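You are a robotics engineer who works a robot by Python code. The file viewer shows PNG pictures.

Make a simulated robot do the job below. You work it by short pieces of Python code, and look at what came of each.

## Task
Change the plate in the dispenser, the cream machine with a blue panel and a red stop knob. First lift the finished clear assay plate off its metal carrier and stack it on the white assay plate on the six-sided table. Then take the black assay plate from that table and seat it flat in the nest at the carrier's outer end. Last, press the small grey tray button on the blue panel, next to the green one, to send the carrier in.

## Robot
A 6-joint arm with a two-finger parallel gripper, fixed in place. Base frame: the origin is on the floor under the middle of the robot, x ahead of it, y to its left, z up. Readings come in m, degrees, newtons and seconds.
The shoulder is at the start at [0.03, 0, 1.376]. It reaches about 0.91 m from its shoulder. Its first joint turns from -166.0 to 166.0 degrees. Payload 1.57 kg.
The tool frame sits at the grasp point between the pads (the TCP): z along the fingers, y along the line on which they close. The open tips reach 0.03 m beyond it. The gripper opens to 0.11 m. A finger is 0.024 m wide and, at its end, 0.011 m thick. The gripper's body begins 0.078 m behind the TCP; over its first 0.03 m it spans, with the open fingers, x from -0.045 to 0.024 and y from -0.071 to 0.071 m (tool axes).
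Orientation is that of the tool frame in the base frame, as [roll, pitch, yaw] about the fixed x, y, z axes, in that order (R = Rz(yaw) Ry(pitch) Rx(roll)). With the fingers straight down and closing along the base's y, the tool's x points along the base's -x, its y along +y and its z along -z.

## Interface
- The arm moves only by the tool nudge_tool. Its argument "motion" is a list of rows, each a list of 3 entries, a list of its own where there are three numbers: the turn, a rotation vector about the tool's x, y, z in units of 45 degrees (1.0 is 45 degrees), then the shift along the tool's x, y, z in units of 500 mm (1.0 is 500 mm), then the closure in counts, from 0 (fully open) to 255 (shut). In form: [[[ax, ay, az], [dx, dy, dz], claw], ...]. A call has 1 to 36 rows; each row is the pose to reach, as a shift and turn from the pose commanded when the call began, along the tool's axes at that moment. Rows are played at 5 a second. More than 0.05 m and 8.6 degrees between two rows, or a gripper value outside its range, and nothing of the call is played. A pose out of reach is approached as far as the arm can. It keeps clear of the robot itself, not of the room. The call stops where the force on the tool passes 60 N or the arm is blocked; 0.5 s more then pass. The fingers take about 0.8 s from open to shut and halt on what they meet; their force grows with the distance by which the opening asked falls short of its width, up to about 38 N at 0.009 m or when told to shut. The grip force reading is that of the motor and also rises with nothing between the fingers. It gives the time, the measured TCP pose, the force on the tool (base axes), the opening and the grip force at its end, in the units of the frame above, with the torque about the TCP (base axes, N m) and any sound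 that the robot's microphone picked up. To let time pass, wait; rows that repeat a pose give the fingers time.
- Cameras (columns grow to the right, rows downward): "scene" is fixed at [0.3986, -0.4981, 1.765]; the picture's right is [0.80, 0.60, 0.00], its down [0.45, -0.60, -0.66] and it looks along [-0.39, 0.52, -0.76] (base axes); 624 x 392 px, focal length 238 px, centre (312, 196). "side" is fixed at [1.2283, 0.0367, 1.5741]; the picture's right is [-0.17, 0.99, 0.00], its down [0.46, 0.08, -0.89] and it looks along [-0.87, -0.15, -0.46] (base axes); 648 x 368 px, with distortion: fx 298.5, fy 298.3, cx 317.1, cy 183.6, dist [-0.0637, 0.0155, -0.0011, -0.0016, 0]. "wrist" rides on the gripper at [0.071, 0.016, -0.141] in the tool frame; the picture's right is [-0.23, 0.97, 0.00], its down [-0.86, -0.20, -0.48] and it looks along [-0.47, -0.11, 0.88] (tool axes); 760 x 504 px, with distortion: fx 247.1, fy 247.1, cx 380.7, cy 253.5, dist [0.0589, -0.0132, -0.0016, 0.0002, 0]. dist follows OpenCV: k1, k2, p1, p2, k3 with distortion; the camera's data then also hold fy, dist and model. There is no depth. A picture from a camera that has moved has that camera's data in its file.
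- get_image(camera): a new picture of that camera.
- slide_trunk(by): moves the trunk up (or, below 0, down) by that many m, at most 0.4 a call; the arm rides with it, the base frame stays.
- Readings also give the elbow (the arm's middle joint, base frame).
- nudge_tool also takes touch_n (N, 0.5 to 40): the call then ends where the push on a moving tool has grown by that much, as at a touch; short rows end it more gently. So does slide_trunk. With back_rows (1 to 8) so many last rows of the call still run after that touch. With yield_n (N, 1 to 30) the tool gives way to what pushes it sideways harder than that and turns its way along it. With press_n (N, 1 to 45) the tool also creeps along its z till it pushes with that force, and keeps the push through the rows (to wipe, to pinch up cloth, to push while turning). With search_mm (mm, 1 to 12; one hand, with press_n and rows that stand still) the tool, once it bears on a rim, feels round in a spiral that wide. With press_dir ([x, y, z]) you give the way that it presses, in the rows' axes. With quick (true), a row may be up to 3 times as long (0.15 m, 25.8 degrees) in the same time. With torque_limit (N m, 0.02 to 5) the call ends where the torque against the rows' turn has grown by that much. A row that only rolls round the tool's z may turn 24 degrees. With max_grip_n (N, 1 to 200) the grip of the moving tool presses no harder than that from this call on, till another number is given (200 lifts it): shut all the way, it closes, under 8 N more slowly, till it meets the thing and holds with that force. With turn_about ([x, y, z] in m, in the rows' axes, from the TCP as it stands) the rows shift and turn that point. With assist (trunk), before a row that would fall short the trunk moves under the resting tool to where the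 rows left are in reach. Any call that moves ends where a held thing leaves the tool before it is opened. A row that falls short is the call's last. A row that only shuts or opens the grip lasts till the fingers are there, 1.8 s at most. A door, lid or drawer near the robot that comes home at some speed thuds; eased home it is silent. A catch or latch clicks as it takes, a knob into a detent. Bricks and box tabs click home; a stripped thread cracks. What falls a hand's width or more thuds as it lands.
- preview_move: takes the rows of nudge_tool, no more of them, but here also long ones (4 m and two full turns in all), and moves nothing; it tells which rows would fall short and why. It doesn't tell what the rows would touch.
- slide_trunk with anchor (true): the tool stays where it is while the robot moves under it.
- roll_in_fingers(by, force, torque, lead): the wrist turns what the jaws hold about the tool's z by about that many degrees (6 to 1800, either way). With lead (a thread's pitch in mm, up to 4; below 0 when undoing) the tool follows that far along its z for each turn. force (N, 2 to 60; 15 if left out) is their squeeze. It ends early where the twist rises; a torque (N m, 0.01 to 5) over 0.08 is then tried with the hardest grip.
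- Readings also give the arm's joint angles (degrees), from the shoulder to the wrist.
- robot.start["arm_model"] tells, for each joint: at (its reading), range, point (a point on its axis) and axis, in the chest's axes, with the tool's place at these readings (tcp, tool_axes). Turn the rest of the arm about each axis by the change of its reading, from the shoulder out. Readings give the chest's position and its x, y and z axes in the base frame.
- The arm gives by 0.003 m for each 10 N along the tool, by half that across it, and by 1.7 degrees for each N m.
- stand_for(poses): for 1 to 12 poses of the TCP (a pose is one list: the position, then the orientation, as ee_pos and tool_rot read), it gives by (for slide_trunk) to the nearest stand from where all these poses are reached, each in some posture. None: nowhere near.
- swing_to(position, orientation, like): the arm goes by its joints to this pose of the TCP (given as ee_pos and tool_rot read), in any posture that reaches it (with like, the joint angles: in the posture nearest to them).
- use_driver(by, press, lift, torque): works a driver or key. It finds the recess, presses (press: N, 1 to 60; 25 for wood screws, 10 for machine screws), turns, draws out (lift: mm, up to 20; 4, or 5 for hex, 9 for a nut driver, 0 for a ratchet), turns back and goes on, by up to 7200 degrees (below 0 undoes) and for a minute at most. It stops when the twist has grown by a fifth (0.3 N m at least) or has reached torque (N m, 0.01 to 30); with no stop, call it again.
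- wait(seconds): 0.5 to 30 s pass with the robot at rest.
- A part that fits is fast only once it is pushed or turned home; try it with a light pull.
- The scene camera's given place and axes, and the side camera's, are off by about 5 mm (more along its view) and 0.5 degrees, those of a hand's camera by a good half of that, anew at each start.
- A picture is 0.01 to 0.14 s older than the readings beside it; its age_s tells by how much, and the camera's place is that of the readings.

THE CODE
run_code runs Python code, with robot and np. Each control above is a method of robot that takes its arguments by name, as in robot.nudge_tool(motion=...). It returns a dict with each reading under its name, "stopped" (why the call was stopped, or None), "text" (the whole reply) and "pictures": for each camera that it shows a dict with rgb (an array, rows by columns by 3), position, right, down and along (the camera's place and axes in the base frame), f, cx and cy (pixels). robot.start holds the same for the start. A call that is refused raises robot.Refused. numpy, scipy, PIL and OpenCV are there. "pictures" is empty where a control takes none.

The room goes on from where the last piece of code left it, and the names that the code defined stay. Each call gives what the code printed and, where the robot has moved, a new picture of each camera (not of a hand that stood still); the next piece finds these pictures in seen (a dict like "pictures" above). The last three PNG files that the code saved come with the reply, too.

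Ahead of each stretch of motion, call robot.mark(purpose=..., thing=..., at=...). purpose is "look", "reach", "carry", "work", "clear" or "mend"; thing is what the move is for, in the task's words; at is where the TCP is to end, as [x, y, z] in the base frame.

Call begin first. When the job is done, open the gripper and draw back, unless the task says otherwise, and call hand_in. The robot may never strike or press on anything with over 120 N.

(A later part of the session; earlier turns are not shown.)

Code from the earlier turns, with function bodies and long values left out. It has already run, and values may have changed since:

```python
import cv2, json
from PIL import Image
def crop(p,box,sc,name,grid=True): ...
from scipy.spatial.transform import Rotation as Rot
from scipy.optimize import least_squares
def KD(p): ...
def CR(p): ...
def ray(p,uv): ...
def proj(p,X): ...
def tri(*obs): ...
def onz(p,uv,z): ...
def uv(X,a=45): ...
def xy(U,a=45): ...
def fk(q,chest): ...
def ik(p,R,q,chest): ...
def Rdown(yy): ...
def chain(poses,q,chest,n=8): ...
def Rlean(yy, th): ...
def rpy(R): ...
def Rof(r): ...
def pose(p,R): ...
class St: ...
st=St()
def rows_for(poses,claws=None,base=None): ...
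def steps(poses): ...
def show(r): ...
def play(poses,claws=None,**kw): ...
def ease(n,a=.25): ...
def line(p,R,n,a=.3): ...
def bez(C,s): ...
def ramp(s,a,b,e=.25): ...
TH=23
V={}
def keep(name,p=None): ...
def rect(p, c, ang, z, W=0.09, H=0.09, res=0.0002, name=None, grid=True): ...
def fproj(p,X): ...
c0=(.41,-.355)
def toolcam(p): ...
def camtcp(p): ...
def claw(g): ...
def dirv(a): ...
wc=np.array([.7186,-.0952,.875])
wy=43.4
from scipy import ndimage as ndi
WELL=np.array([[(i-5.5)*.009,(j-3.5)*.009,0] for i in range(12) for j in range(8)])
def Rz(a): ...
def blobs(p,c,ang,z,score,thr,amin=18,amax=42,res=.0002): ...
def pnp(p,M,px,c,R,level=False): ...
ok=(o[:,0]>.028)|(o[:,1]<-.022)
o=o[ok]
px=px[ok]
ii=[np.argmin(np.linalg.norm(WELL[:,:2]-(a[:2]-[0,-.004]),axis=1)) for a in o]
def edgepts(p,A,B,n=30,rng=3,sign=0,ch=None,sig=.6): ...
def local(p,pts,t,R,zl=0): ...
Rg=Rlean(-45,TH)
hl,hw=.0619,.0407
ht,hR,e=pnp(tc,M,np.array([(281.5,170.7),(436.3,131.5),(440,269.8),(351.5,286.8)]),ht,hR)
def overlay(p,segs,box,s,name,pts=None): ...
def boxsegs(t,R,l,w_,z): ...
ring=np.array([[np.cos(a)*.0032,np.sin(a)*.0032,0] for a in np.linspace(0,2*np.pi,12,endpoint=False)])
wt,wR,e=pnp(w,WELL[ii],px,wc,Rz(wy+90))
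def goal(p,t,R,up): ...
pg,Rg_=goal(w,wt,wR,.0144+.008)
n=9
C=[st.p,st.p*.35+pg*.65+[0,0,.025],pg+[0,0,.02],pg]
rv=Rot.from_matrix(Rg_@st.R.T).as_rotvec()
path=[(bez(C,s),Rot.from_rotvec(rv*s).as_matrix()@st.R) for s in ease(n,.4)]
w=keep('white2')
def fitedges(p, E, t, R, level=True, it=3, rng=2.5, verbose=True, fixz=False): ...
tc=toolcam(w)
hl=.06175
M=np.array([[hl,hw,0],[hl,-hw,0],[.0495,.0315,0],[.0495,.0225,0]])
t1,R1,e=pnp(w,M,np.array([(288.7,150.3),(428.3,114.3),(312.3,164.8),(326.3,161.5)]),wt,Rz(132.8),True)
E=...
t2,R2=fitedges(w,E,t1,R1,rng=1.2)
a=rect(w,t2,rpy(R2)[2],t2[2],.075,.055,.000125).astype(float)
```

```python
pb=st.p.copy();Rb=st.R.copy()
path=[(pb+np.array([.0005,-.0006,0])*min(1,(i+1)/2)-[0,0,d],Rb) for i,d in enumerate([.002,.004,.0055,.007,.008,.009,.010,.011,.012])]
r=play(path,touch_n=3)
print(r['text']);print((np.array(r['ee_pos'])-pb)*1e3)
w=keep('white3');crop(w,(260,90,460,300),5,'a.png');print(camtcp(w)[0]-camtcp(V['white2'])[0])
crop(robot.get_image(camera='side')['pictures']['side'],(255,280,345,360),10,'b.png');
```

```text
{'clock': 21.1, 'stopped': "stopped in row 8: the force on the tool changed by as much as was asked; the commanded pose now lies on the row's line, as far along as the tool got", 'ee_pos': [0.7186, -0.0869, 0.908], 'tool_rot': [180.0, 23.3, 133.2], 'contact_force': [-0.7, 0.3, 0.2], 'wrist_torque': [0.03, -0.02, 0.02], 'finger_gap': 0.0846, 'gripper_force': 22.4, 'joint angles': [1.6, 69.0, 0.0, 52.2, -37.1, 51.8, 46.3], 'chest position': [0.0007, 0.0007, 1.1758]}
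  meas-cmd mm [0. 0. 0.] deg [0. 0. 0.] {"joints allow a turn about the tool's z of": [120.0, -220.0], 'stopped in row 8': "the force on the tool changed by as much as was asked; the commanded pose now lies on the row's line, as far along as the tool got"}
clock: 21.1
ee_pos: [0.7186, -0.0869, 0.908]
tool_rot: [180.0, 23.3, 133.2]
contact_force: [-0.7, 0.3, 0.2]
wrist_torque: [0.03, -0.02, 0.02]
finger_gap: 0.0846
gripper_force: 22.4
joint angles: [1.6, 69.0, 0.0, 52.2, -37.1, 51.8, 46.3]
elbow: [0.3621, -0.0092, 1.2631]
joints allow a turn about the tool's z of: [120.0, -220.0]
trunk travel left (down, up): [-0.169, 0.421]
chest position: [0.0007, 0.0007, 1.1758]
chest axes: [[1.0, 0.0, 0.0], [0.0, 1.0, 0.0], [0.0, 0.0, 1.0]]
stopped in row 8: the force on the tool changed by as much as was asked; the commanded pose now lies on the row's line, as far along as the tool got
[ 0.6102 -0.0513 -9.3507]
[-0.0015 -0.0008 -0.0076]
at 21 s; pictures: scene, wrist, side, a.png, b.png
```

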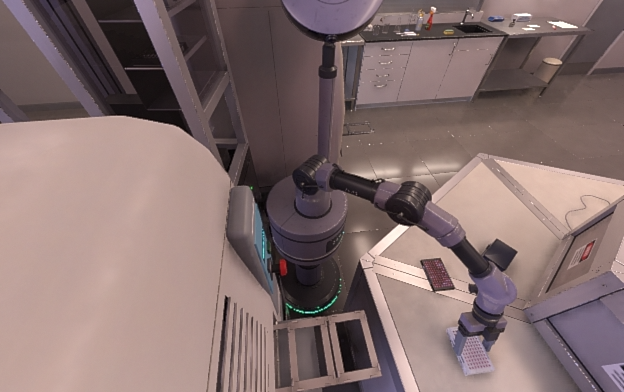

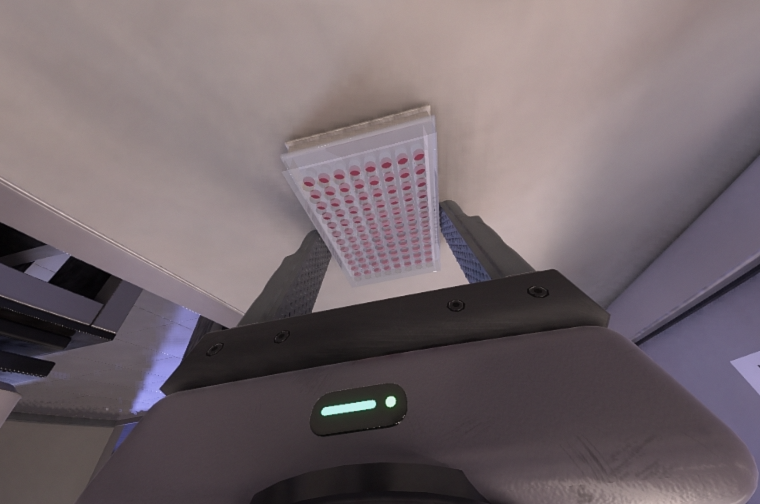

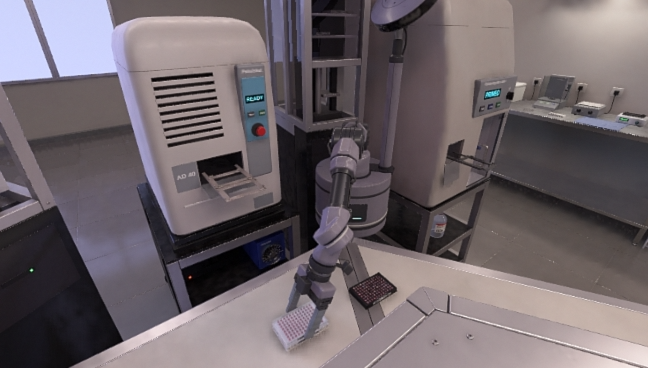

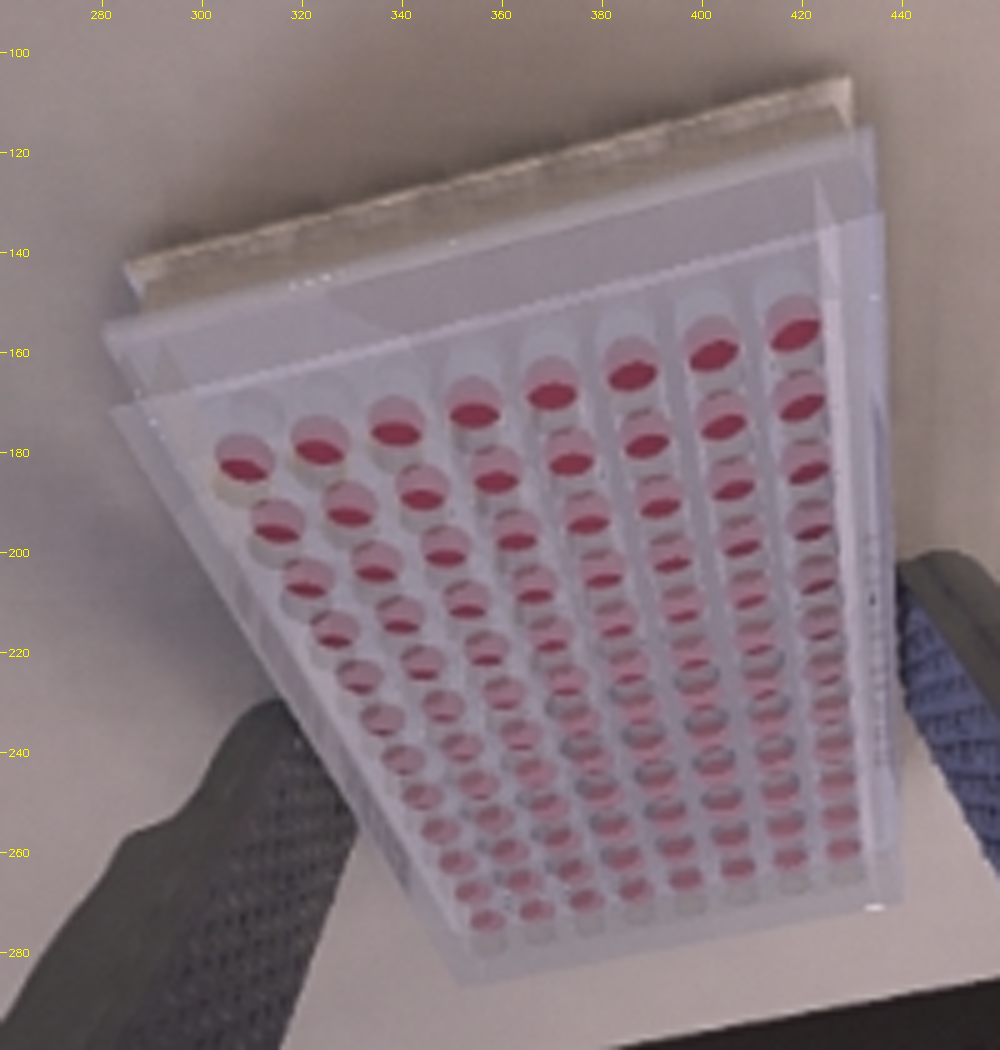

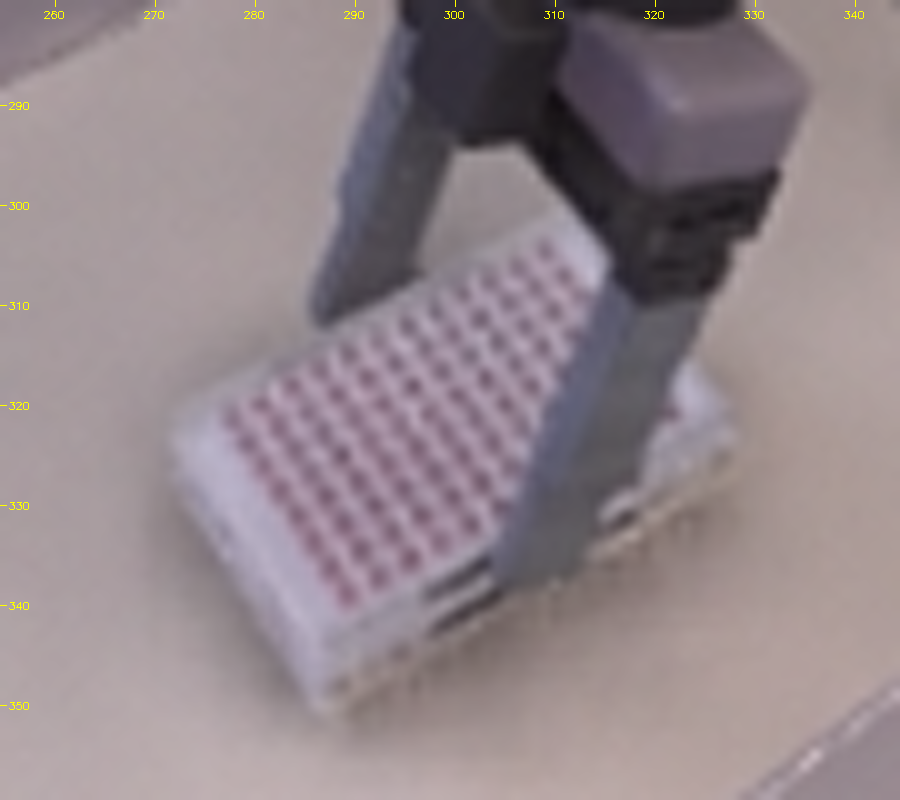

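```python
st.R=Rb;st.p=np.array([pb[0]+.0005,pb[1]-.0006,.9085])
robot.mark(purpose='clear',thing='clear assay plate',at=[float(x) for x in st.p])
r=play([(st.p,st.R)],claw(.104))
w=keep('white4');crop(w,(260,90,460,300),5,'a.png')
bc=np.array([.559,.097,.8748]);by=42.9
pg=bc+[0,0,.0167+.06];n=18
C=[st.p,st.p+[0,0,.07],st.p+[-.01,.012,.09],pg+[.03,-.035,.04],pg]
path=[(bez(C,s),Rlean(by,TH*(1-ramp(t,.25,1,.3)))) for s,t in zip(ease(n,.3),np.linspace(0,1,n+1)[1:])]
print(steps(path));print(np.array([p for p,R in path]))
print(robot.preview_move(motion=rows_for(path+[(bc+[0,0,.015],Rdown(by))]))['text'])
```

```text
{'clock': 21.9, 'stopped': None, 'ee_pos': [0.7199, -0.087, 0.9078], 'tool_rot': [180.0, 23.3, 133.2], 'contact_force': [0.5, 0.2, 0.3], 'wrist_torque': [0.0, -0.02, -0.03], 'finger_gap': 0.1035, 'gripper_force': 0.1, 'joint angles': [1.7, 69.2, 0.0, 51.9, -37.1, 52.0, 46.1], 'chest position': [0.0008, 0.0007, 1.1758]}
  meas-cmd mm [ 1.4  0.4 -0.7] deg [ 0.06 -0.17  0.2 ] {'mean force': [-0.17, 0.18, -0.08], "joints allow a turn about the tool's z of": [120.0, -220.0]}
(np.float64(0.03155976347825523), np.float64(2.4338624338624384))
[[ 0.7185 -0.0874  0.9106]
 [ 0.7184 -0.0874  0.9165]
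 [ 0.7181 -0.087   0.9258]
 [ 0.7171 -0.0858  0.9375]
 [ 0.7143 -0.0826  0.9504]
 [ 0.7086 -0.0759  0.9628]
 [ 0.6997 -0.0656  0.9724]
 [ 0.6875 -0.0516  0.9792]
 [ 0.6723 -0.034   0.9832]
 [ 0.6545 -0.0134  0.9846]
 [ 0.6348  0.0093  0.9836]
 [ 0.6143  0.033   0.9801]
 [ 0.5945  0.0559  0.9743]
 [ 0.5792  0.0735  0.9676]
 [ 0.569   0.0854  0.9612]
 [ 0.563   0.0924  0.956 ]
 [ 0.5599  0.0959  0.9527]
 [ 0.559   0.097   0.9515]]
every row is in reach
at 22 s; pictures: scene, wrist, side, a.png
```

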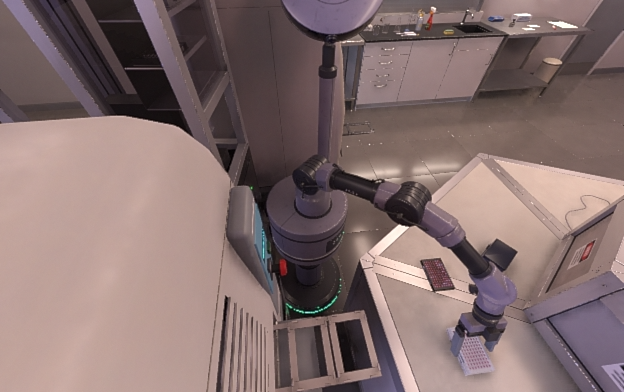

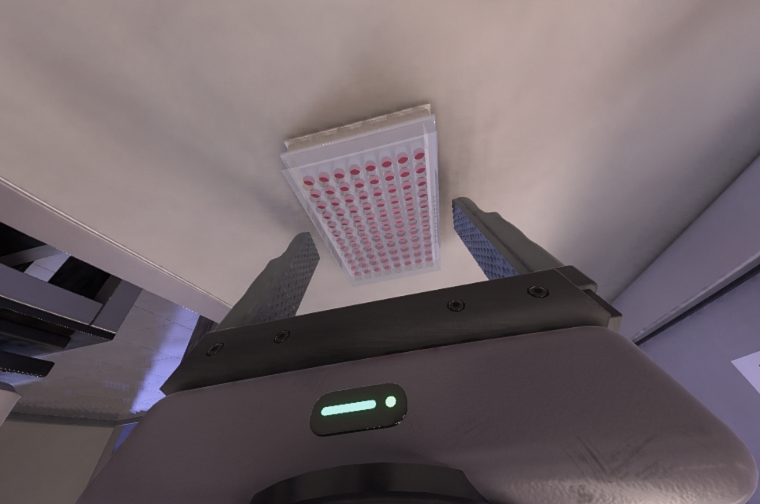

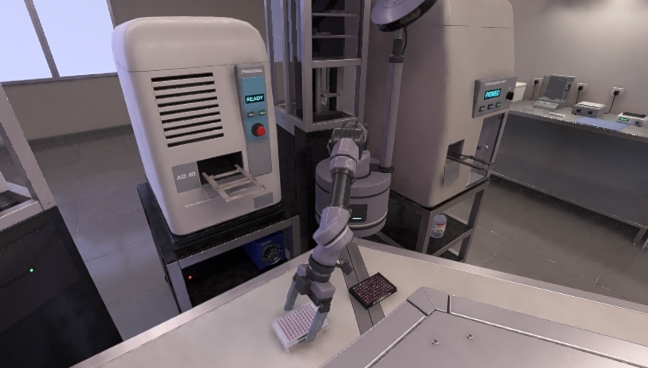

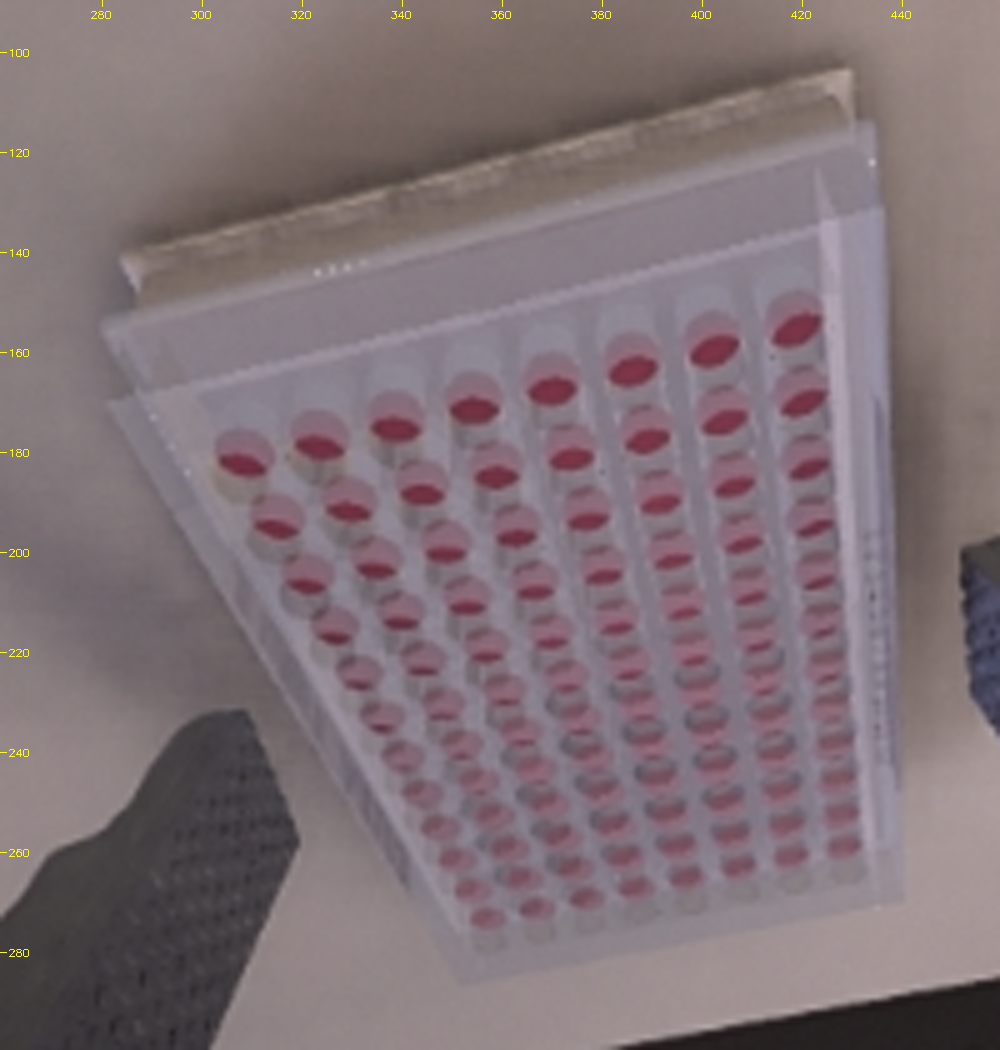

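```python
robot.mark(purpose='reach',thing='black assay plate',at=[float(x) for x in bc+[0,0,.0167]])
r=play(path)
w=keep('black1');crop(w,(270,80,480,300),5,'a.png');rect(w,bc,by+90,.8748,.085,.065,.00015,'b.png')
g=robot.get_image(camera='side')['pictures']['side'];h=robot.get_image(camera='scene')['pictures']['scene']
Image.fromarray(np.hstack([crop(g,(260,285,340,360),10,'c.png'),crop(h,(435,312,510,387),10,'c.png')])).save('c.png')
```

```text
{'clock': 25.8, 'stopped': None, 'ee_pos': [0.5579, 0.097, 0.9519], 'tool_rot': [179.7, 0.3, 133.0], 'contact_force': [-0.7, 0.4, -0.9], 'wrist_torque': [0.02, -0.05, -0.01], 'finger_gap': 0.1035, 'gripper_force': 0.1, 'joint angles': [-10.5, 47.4, 0.0, 84.9, -14.8, 55.3, 42.9], 'chest position': [0.0006, 0.0008, 1.1758]}
  meas-cmd mm [-1.1  0.   0.4] deg [-0.02 -0.42  0.1 ] {"joints allow a turn about the tool's z of": [130.0, -210.0]}
at 26 s; pictures: scene, wrist, side, a.png, b.png, c.png
```

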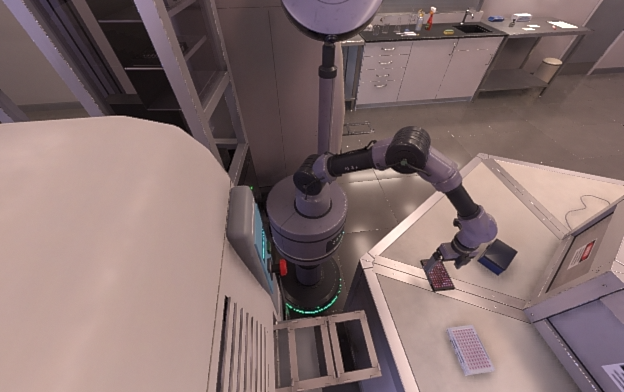

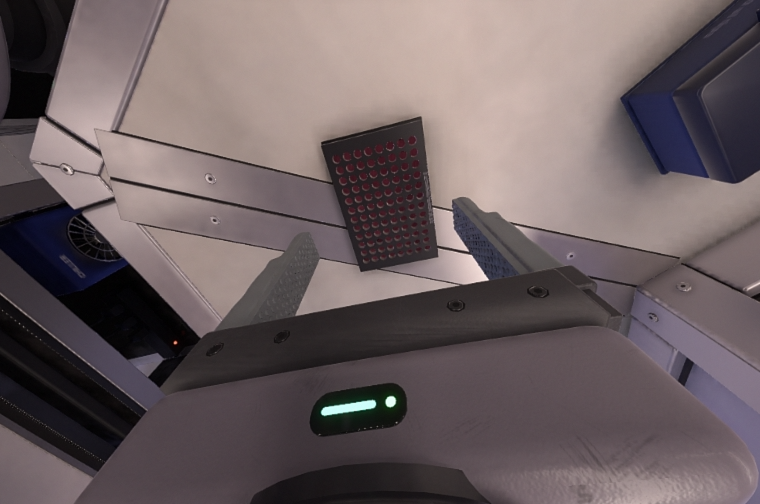

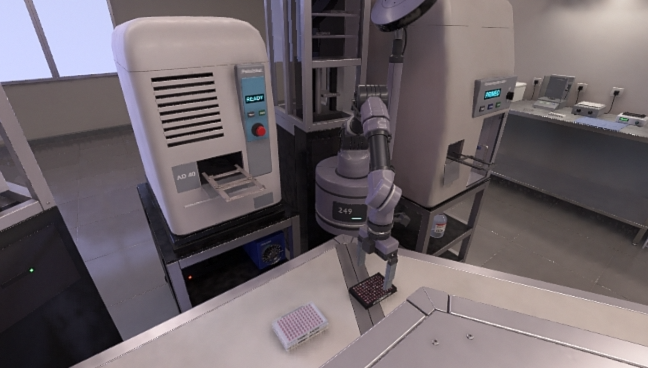

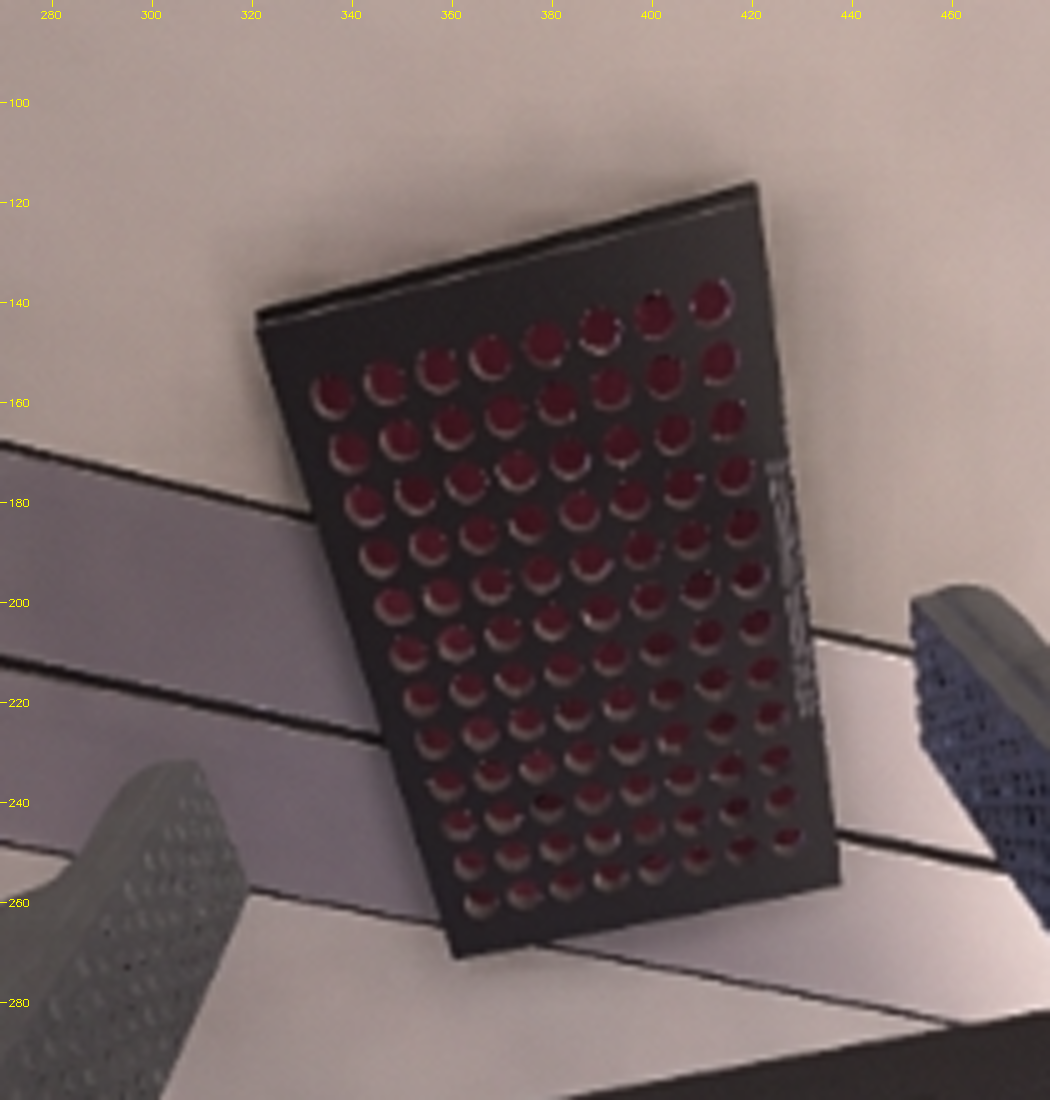

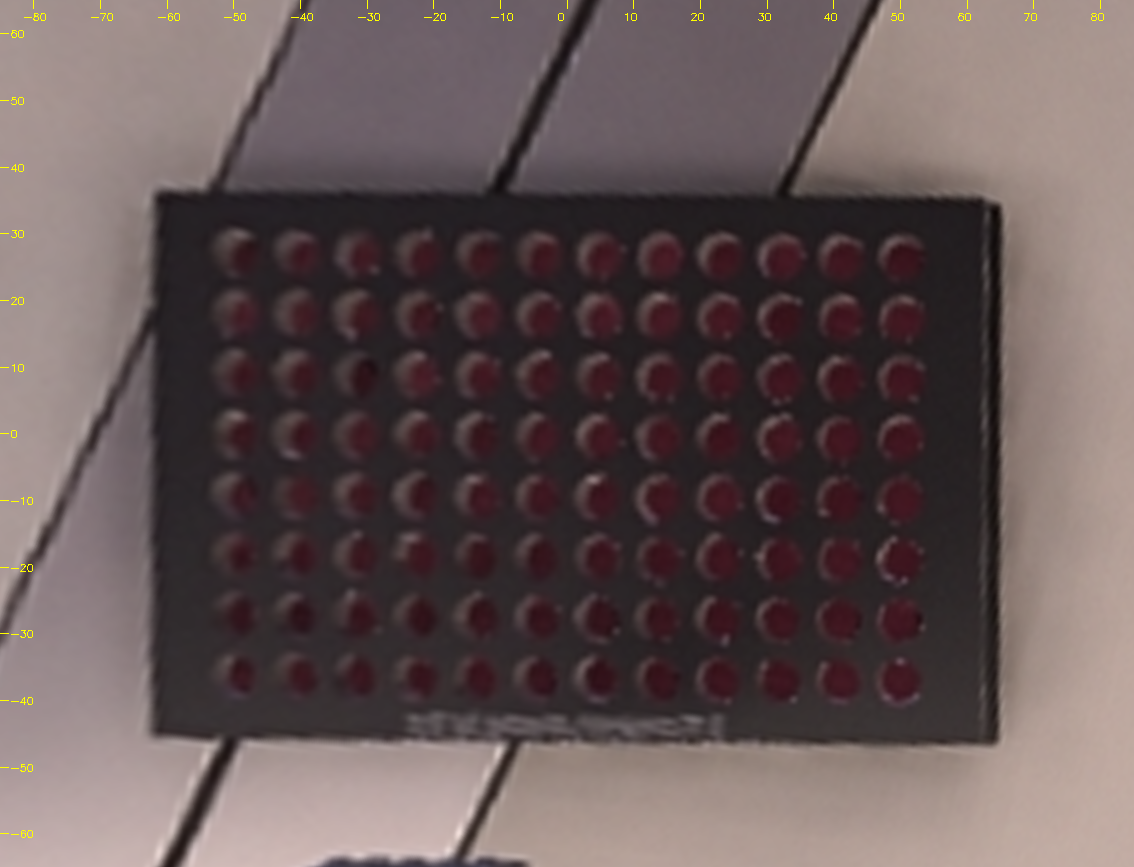

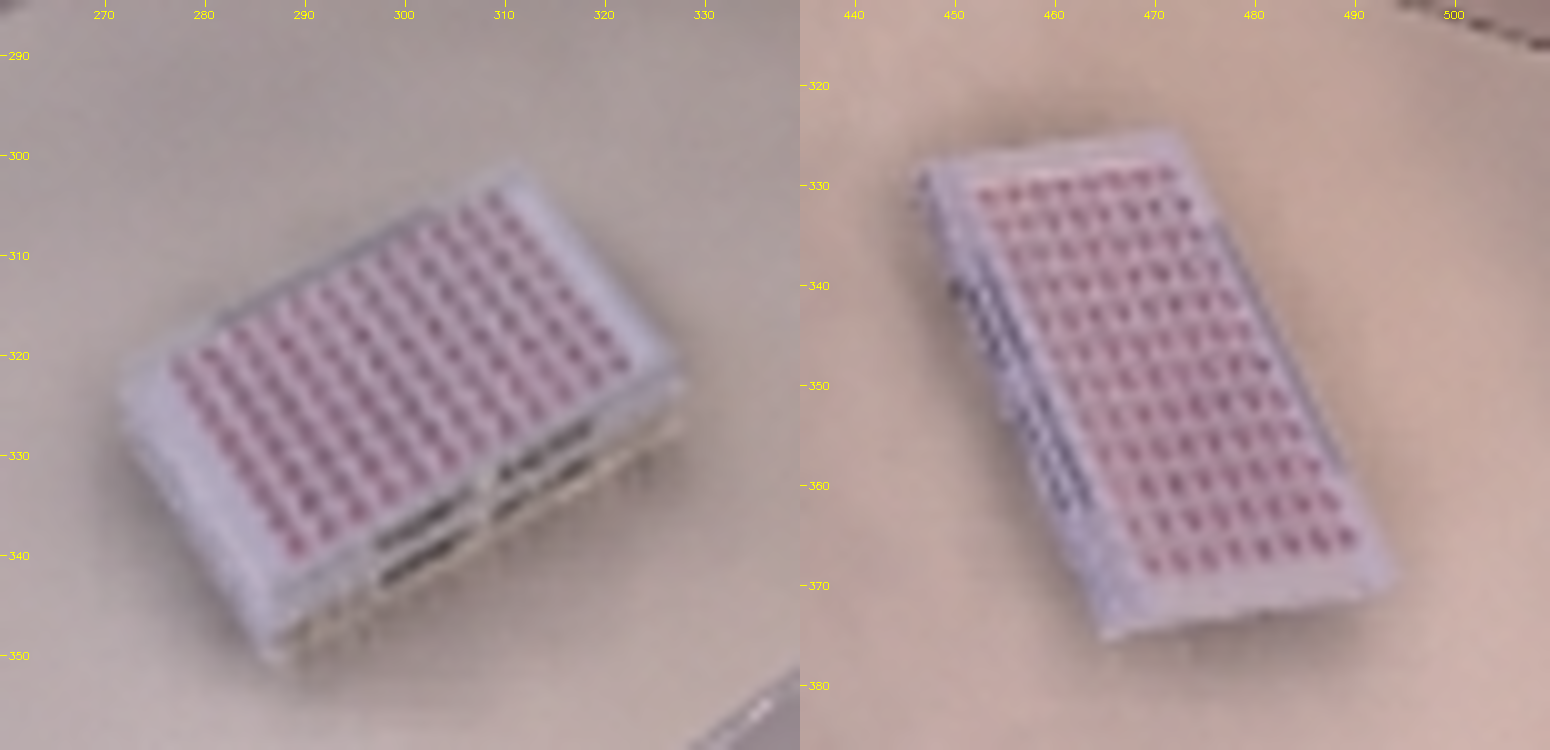

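```python
M4=np.array([[hl,hw,0],[hl,-hw,0],[-hl,-hw,0],[-hl,hw,0]])
bt,bR,e=pnp(w,M4,np.array([(321,145.3),(421.2,118.7),(437.8,256.2),(360.6,271.2)]),bc,Rz(by+90),True);print(bt,rpy(bR),e)
assert e<.4 and abs(bt[2]-.875)<.002
pc,Rc=camtcp(w);print(pc-st.p,Rot.from_matrix(Rc@st.R.T).as_rotvec(degrees=True))
by=rpy(bR)[2]-90
pg=bt+[0,0,.0178]-(pc-st.p)*[1,1,.5];n=8
C=[st.p,np.r_[pg[:2],pg[2]+.04],pg+[0,0,.02],pg];rv=Rot.from_matrix(Rdown(by-.1)@st.R.T).as_rotvec()
path=[(bez(C,s),Rot.from_rotvec(rv*s).as_matrix()@st.R) for s in ease(n,.4)]
robot.mark(purpose='reach',thing='black assay plate',at=[float(x) for x in pg])
r=play(path,claw(.098))
w=keep('black2');crop(w,(270,100,480,320),5,'a.png');rect(w,bt,by+90,bt[2],.085,.065,.00015,'b.png');
```

```text
[0.5624 0.1013 0.8758] [  0.       0.     132.5498] 0.3050282186433985
[-0.0004  0.0009  0.0023] [-0.1265 -0.3997  0.1122]
{'clock': 27.8, 'stopped': None, 'ee_pos': [0.5634, 0.1015, 0.8922], 'tool_rot': [-180.0, 0.0, 132.6], 'contact_force': [-0.1, 0.0, 0.7], 'wrist_torque': [0.01, -0.01, 0.02], 'finger_gap': 0.0972, 'gripper_force': 0.0, 'joint angles': [-10.7, 54.7, 0.0, 82.7, -12.9, 49.6, 45.0], 'chest position': [0.0008, 0.0007, 1.1758]}
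  meas-cmd mm [ 0.6  1.1 -0.2] deg [-0.    0.    0.15] {"joints allow a turn about the tool's z of": [120.0, -210.0]}
at 28 s; pictures: scene, wrist, side, a.png, b.png
```

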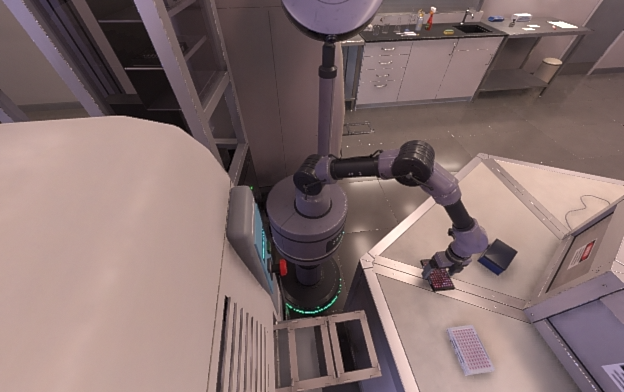

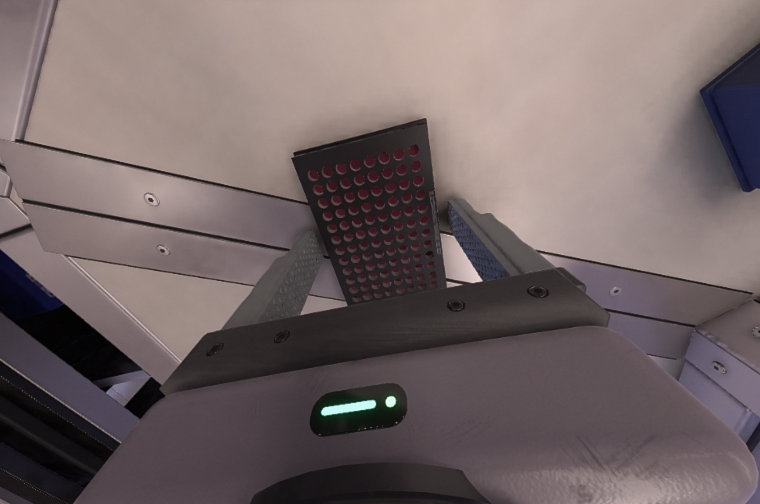

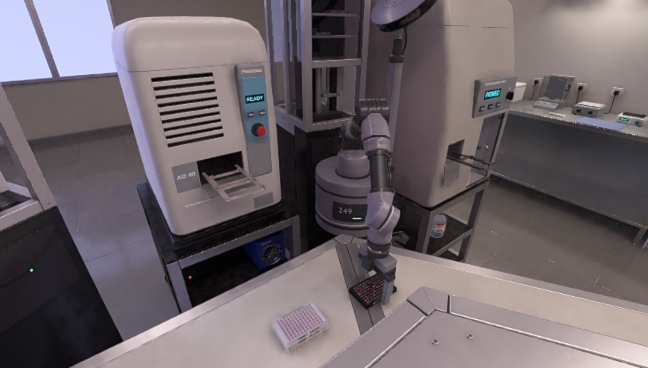

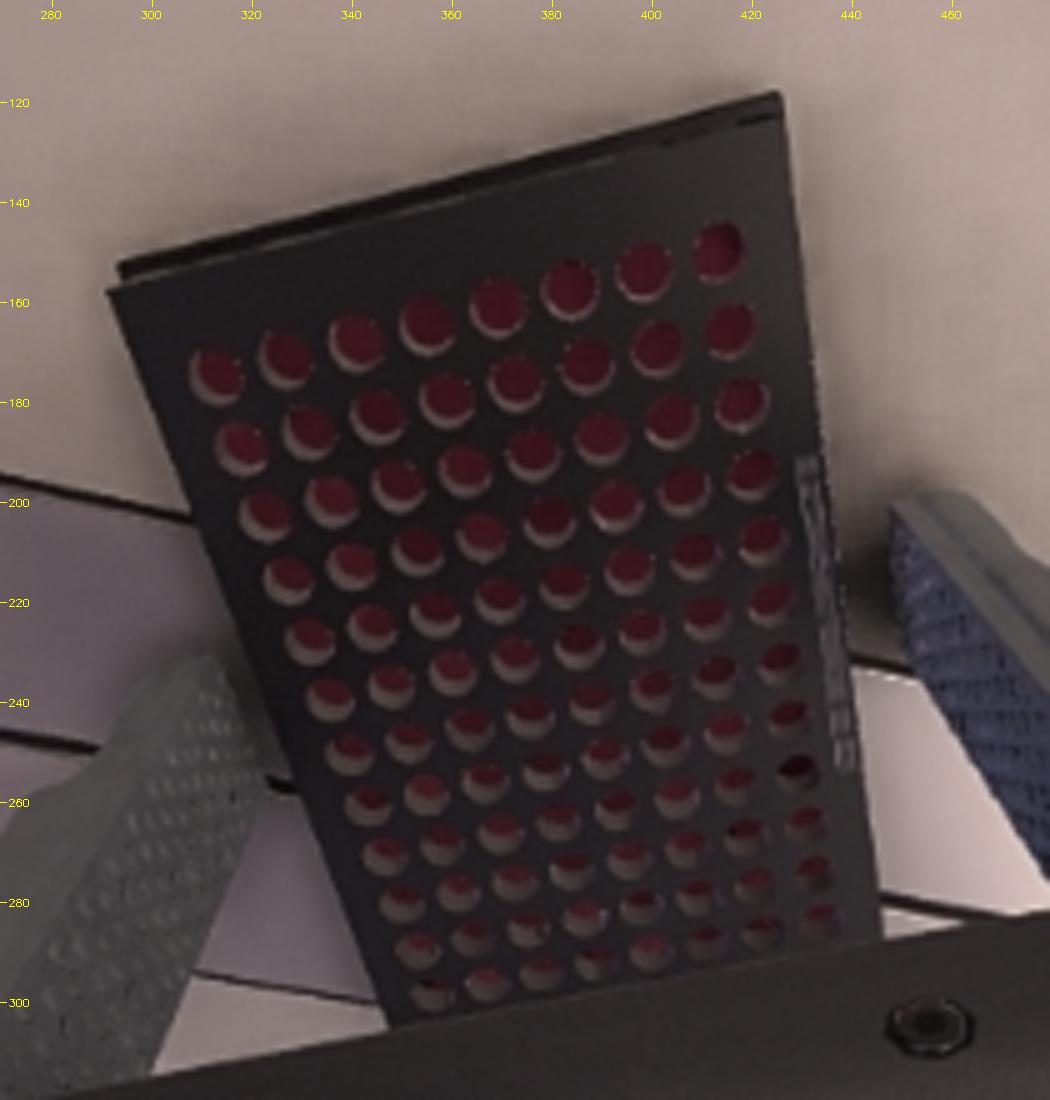

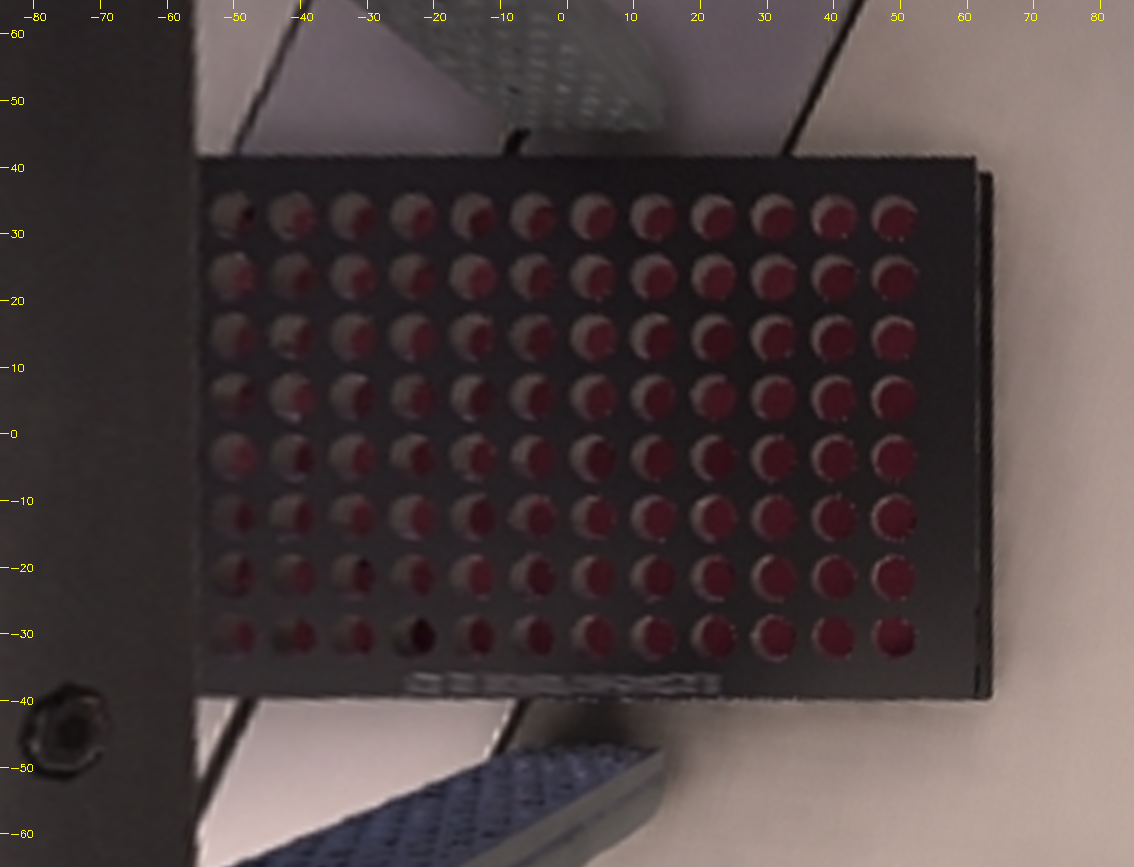

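```python
r=play([(st.p,st.R)],255,max_grip_n=25)
w=keep('black3');crop(w,(270,100,480,320),5,'a.png')
nest=xy((.040,-.542,1.099));seat=nest+[0,0,.0314]
U0=uv(st.p);Ue=uv(seat)+[.035,0,.055];n=25;y0=by-.1
C=[U0,U0+[0,0,.12],U0+[-.06,-.04,.28],Ue+[.16,.06,.06],Ue+[.05,0,.04],Ue]
path=[(xy(bez(C,s)),Rdown(y0+(44.8-y0)*s)) for s in ease(n,.3)]
print(steps(path));print(np.array([uv(p) for p,R in path[::2]]))
print(robot.preview_move(motion=rows_for(path+[(seat,Rdown(44.8))]))['text'])
```

```text
{'clock': 29.1, 'stopped': None, 'ee_pos': [0.5633, 0.1015, 0.8926], 'tool_rot': [-180.0, 0.0, 132.6], 'contact_force': [0.0, -0.2, -0.5], 'wrist_torque': [-0.03, -0.02, 0.01], 'finger_gap': 0.0805, 'gripper_force': 21.9, 'joint angles': [-10.7, 54.7, 0.0, 82.7, -13.0, 49.7, 45.0], 'chest position': [0.0008, 0.0007, 1.1758]}
  meas-cmd mm [0.5 1.1 0.2] deg [-0.    0.    0.15] {'mean force': [0.07, 0.1, 0.22], "joints allow a turn about the tool's z of": [120.0, -210.0]}
(np.float64(0.04251765381333765), np.float64(0.13429703185224062))
[[ 0.4689 -0.327   0.8948]
 [ 0.4682 -0.3275  0.9135]
 [ 0.4631 -0.3309  0.9523]
 [ 0.4458 -0.3423  1.0111]
 [ 0.4086 -0.3666  1.0791]
 [ 0.3565 -0.3999  1.1368]
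 [ 0.2949 -0.4381  1.1794]
 [ 0.23   -0.4763  1.2048]
 [ 0.1687 -0.5093  1.2131]
 [ 0.1203 -0.5311  1.2073]
 [ 0.0924 -0.5398  1.1967]
 [ 0.0789 -0.5419  1.1884]
 [ 0.075  -0.542   1.1854]]
every row is in reach
at 29 s; pictures: scene, wrist, side, a.png
```

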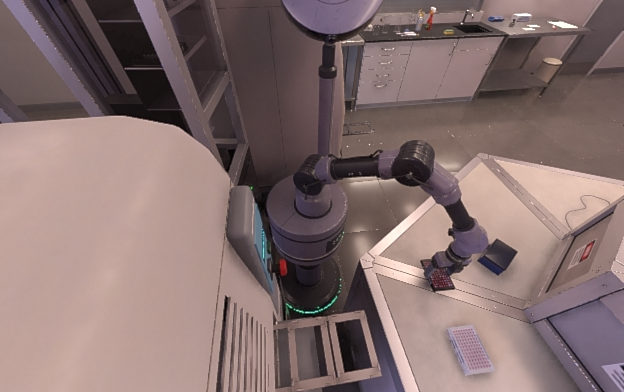

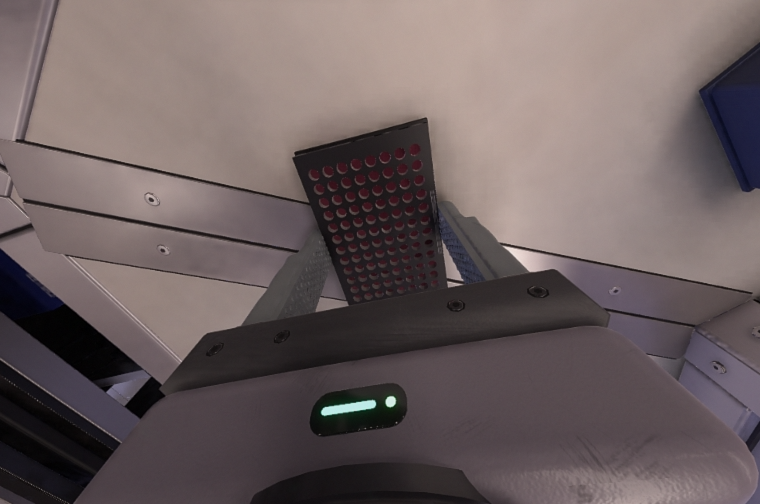

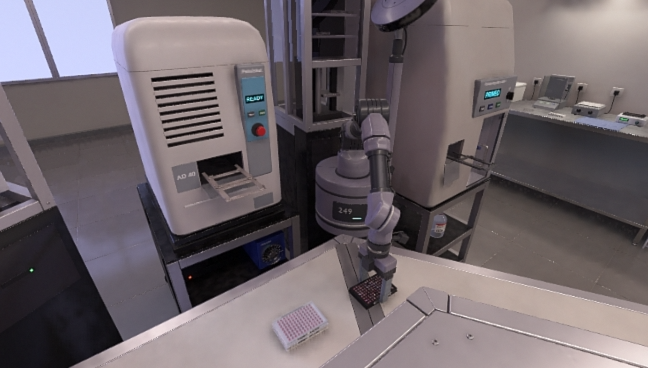

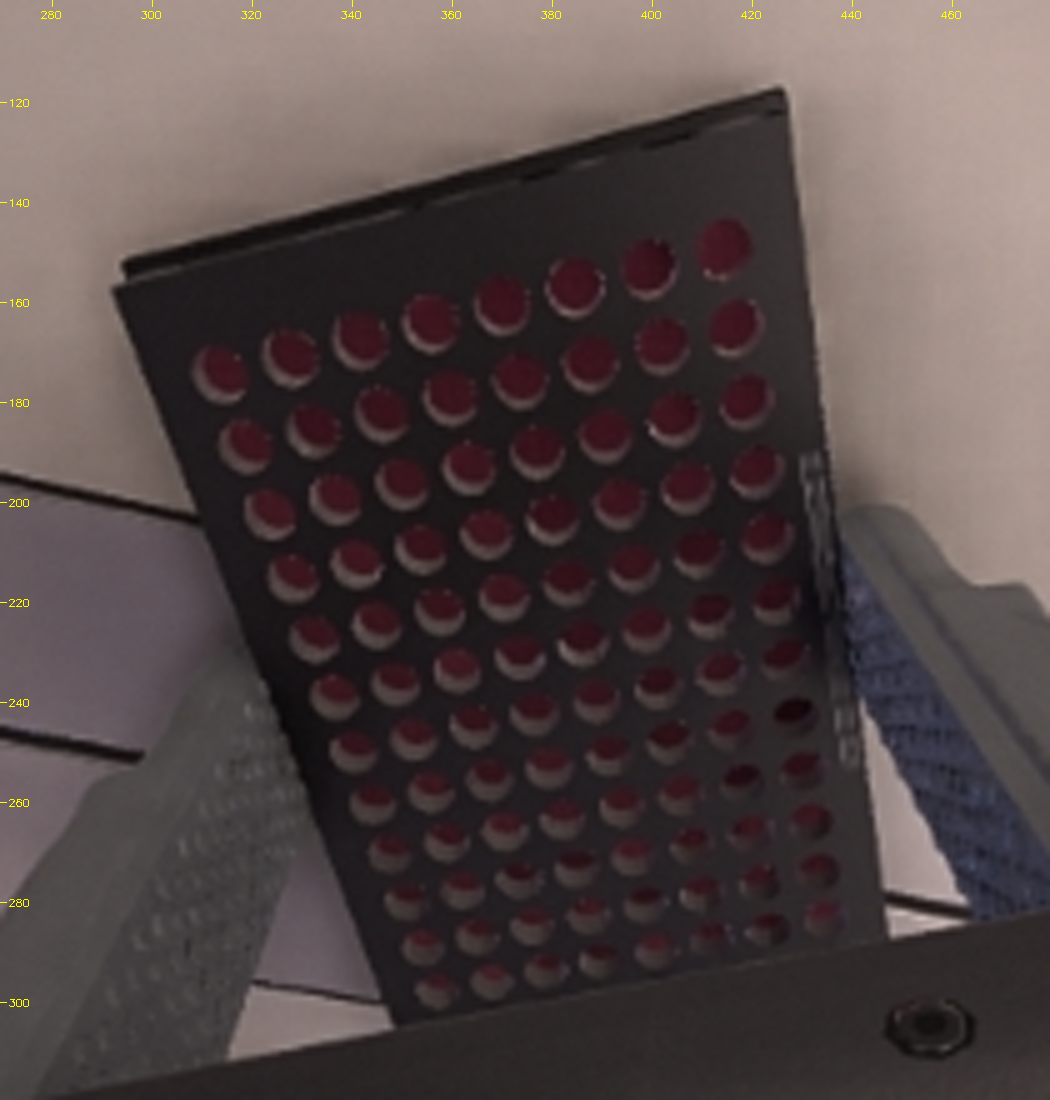

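```python
robot.mark(purpose='carry',thing='black assay plate',at=[float(x) for x in seat])
r=play(path)
w=keep('nest1');crop(w,(240,90,480,320),5,'a.png');rect(w,nest,135,1.099,.085,.075,.00015,'b.png');
```

```text
{'clock': 34.4, 'stopped': None, 'ee_pos': [0.4382, -0.3291, 1.1848], 'tool_rot': [179.9, -0.2, 134.8], 'contact_force': [-0.4, -0.3, -0.8], 'wrist_torque': [-0.01, 0.0, -0.02], 'finger_gap': 0.0805, 'gripper_force': 22.5, 'joint angles': [38.9, 30.7, 0.0, 70.3, -28.4, 94.8, -22.3], 'chest position': [0.0008, 0.0007, 1.1758]}
  meas-cmd mm [ 1.9  1.1 -0.6] deg [ 0.21  0.07 -0.  ] {"joints allow a turn about the tool's z of": [190.0, -150.0]}
at 34 s; pictures: scene, wrist, side, a.png, b.png
```

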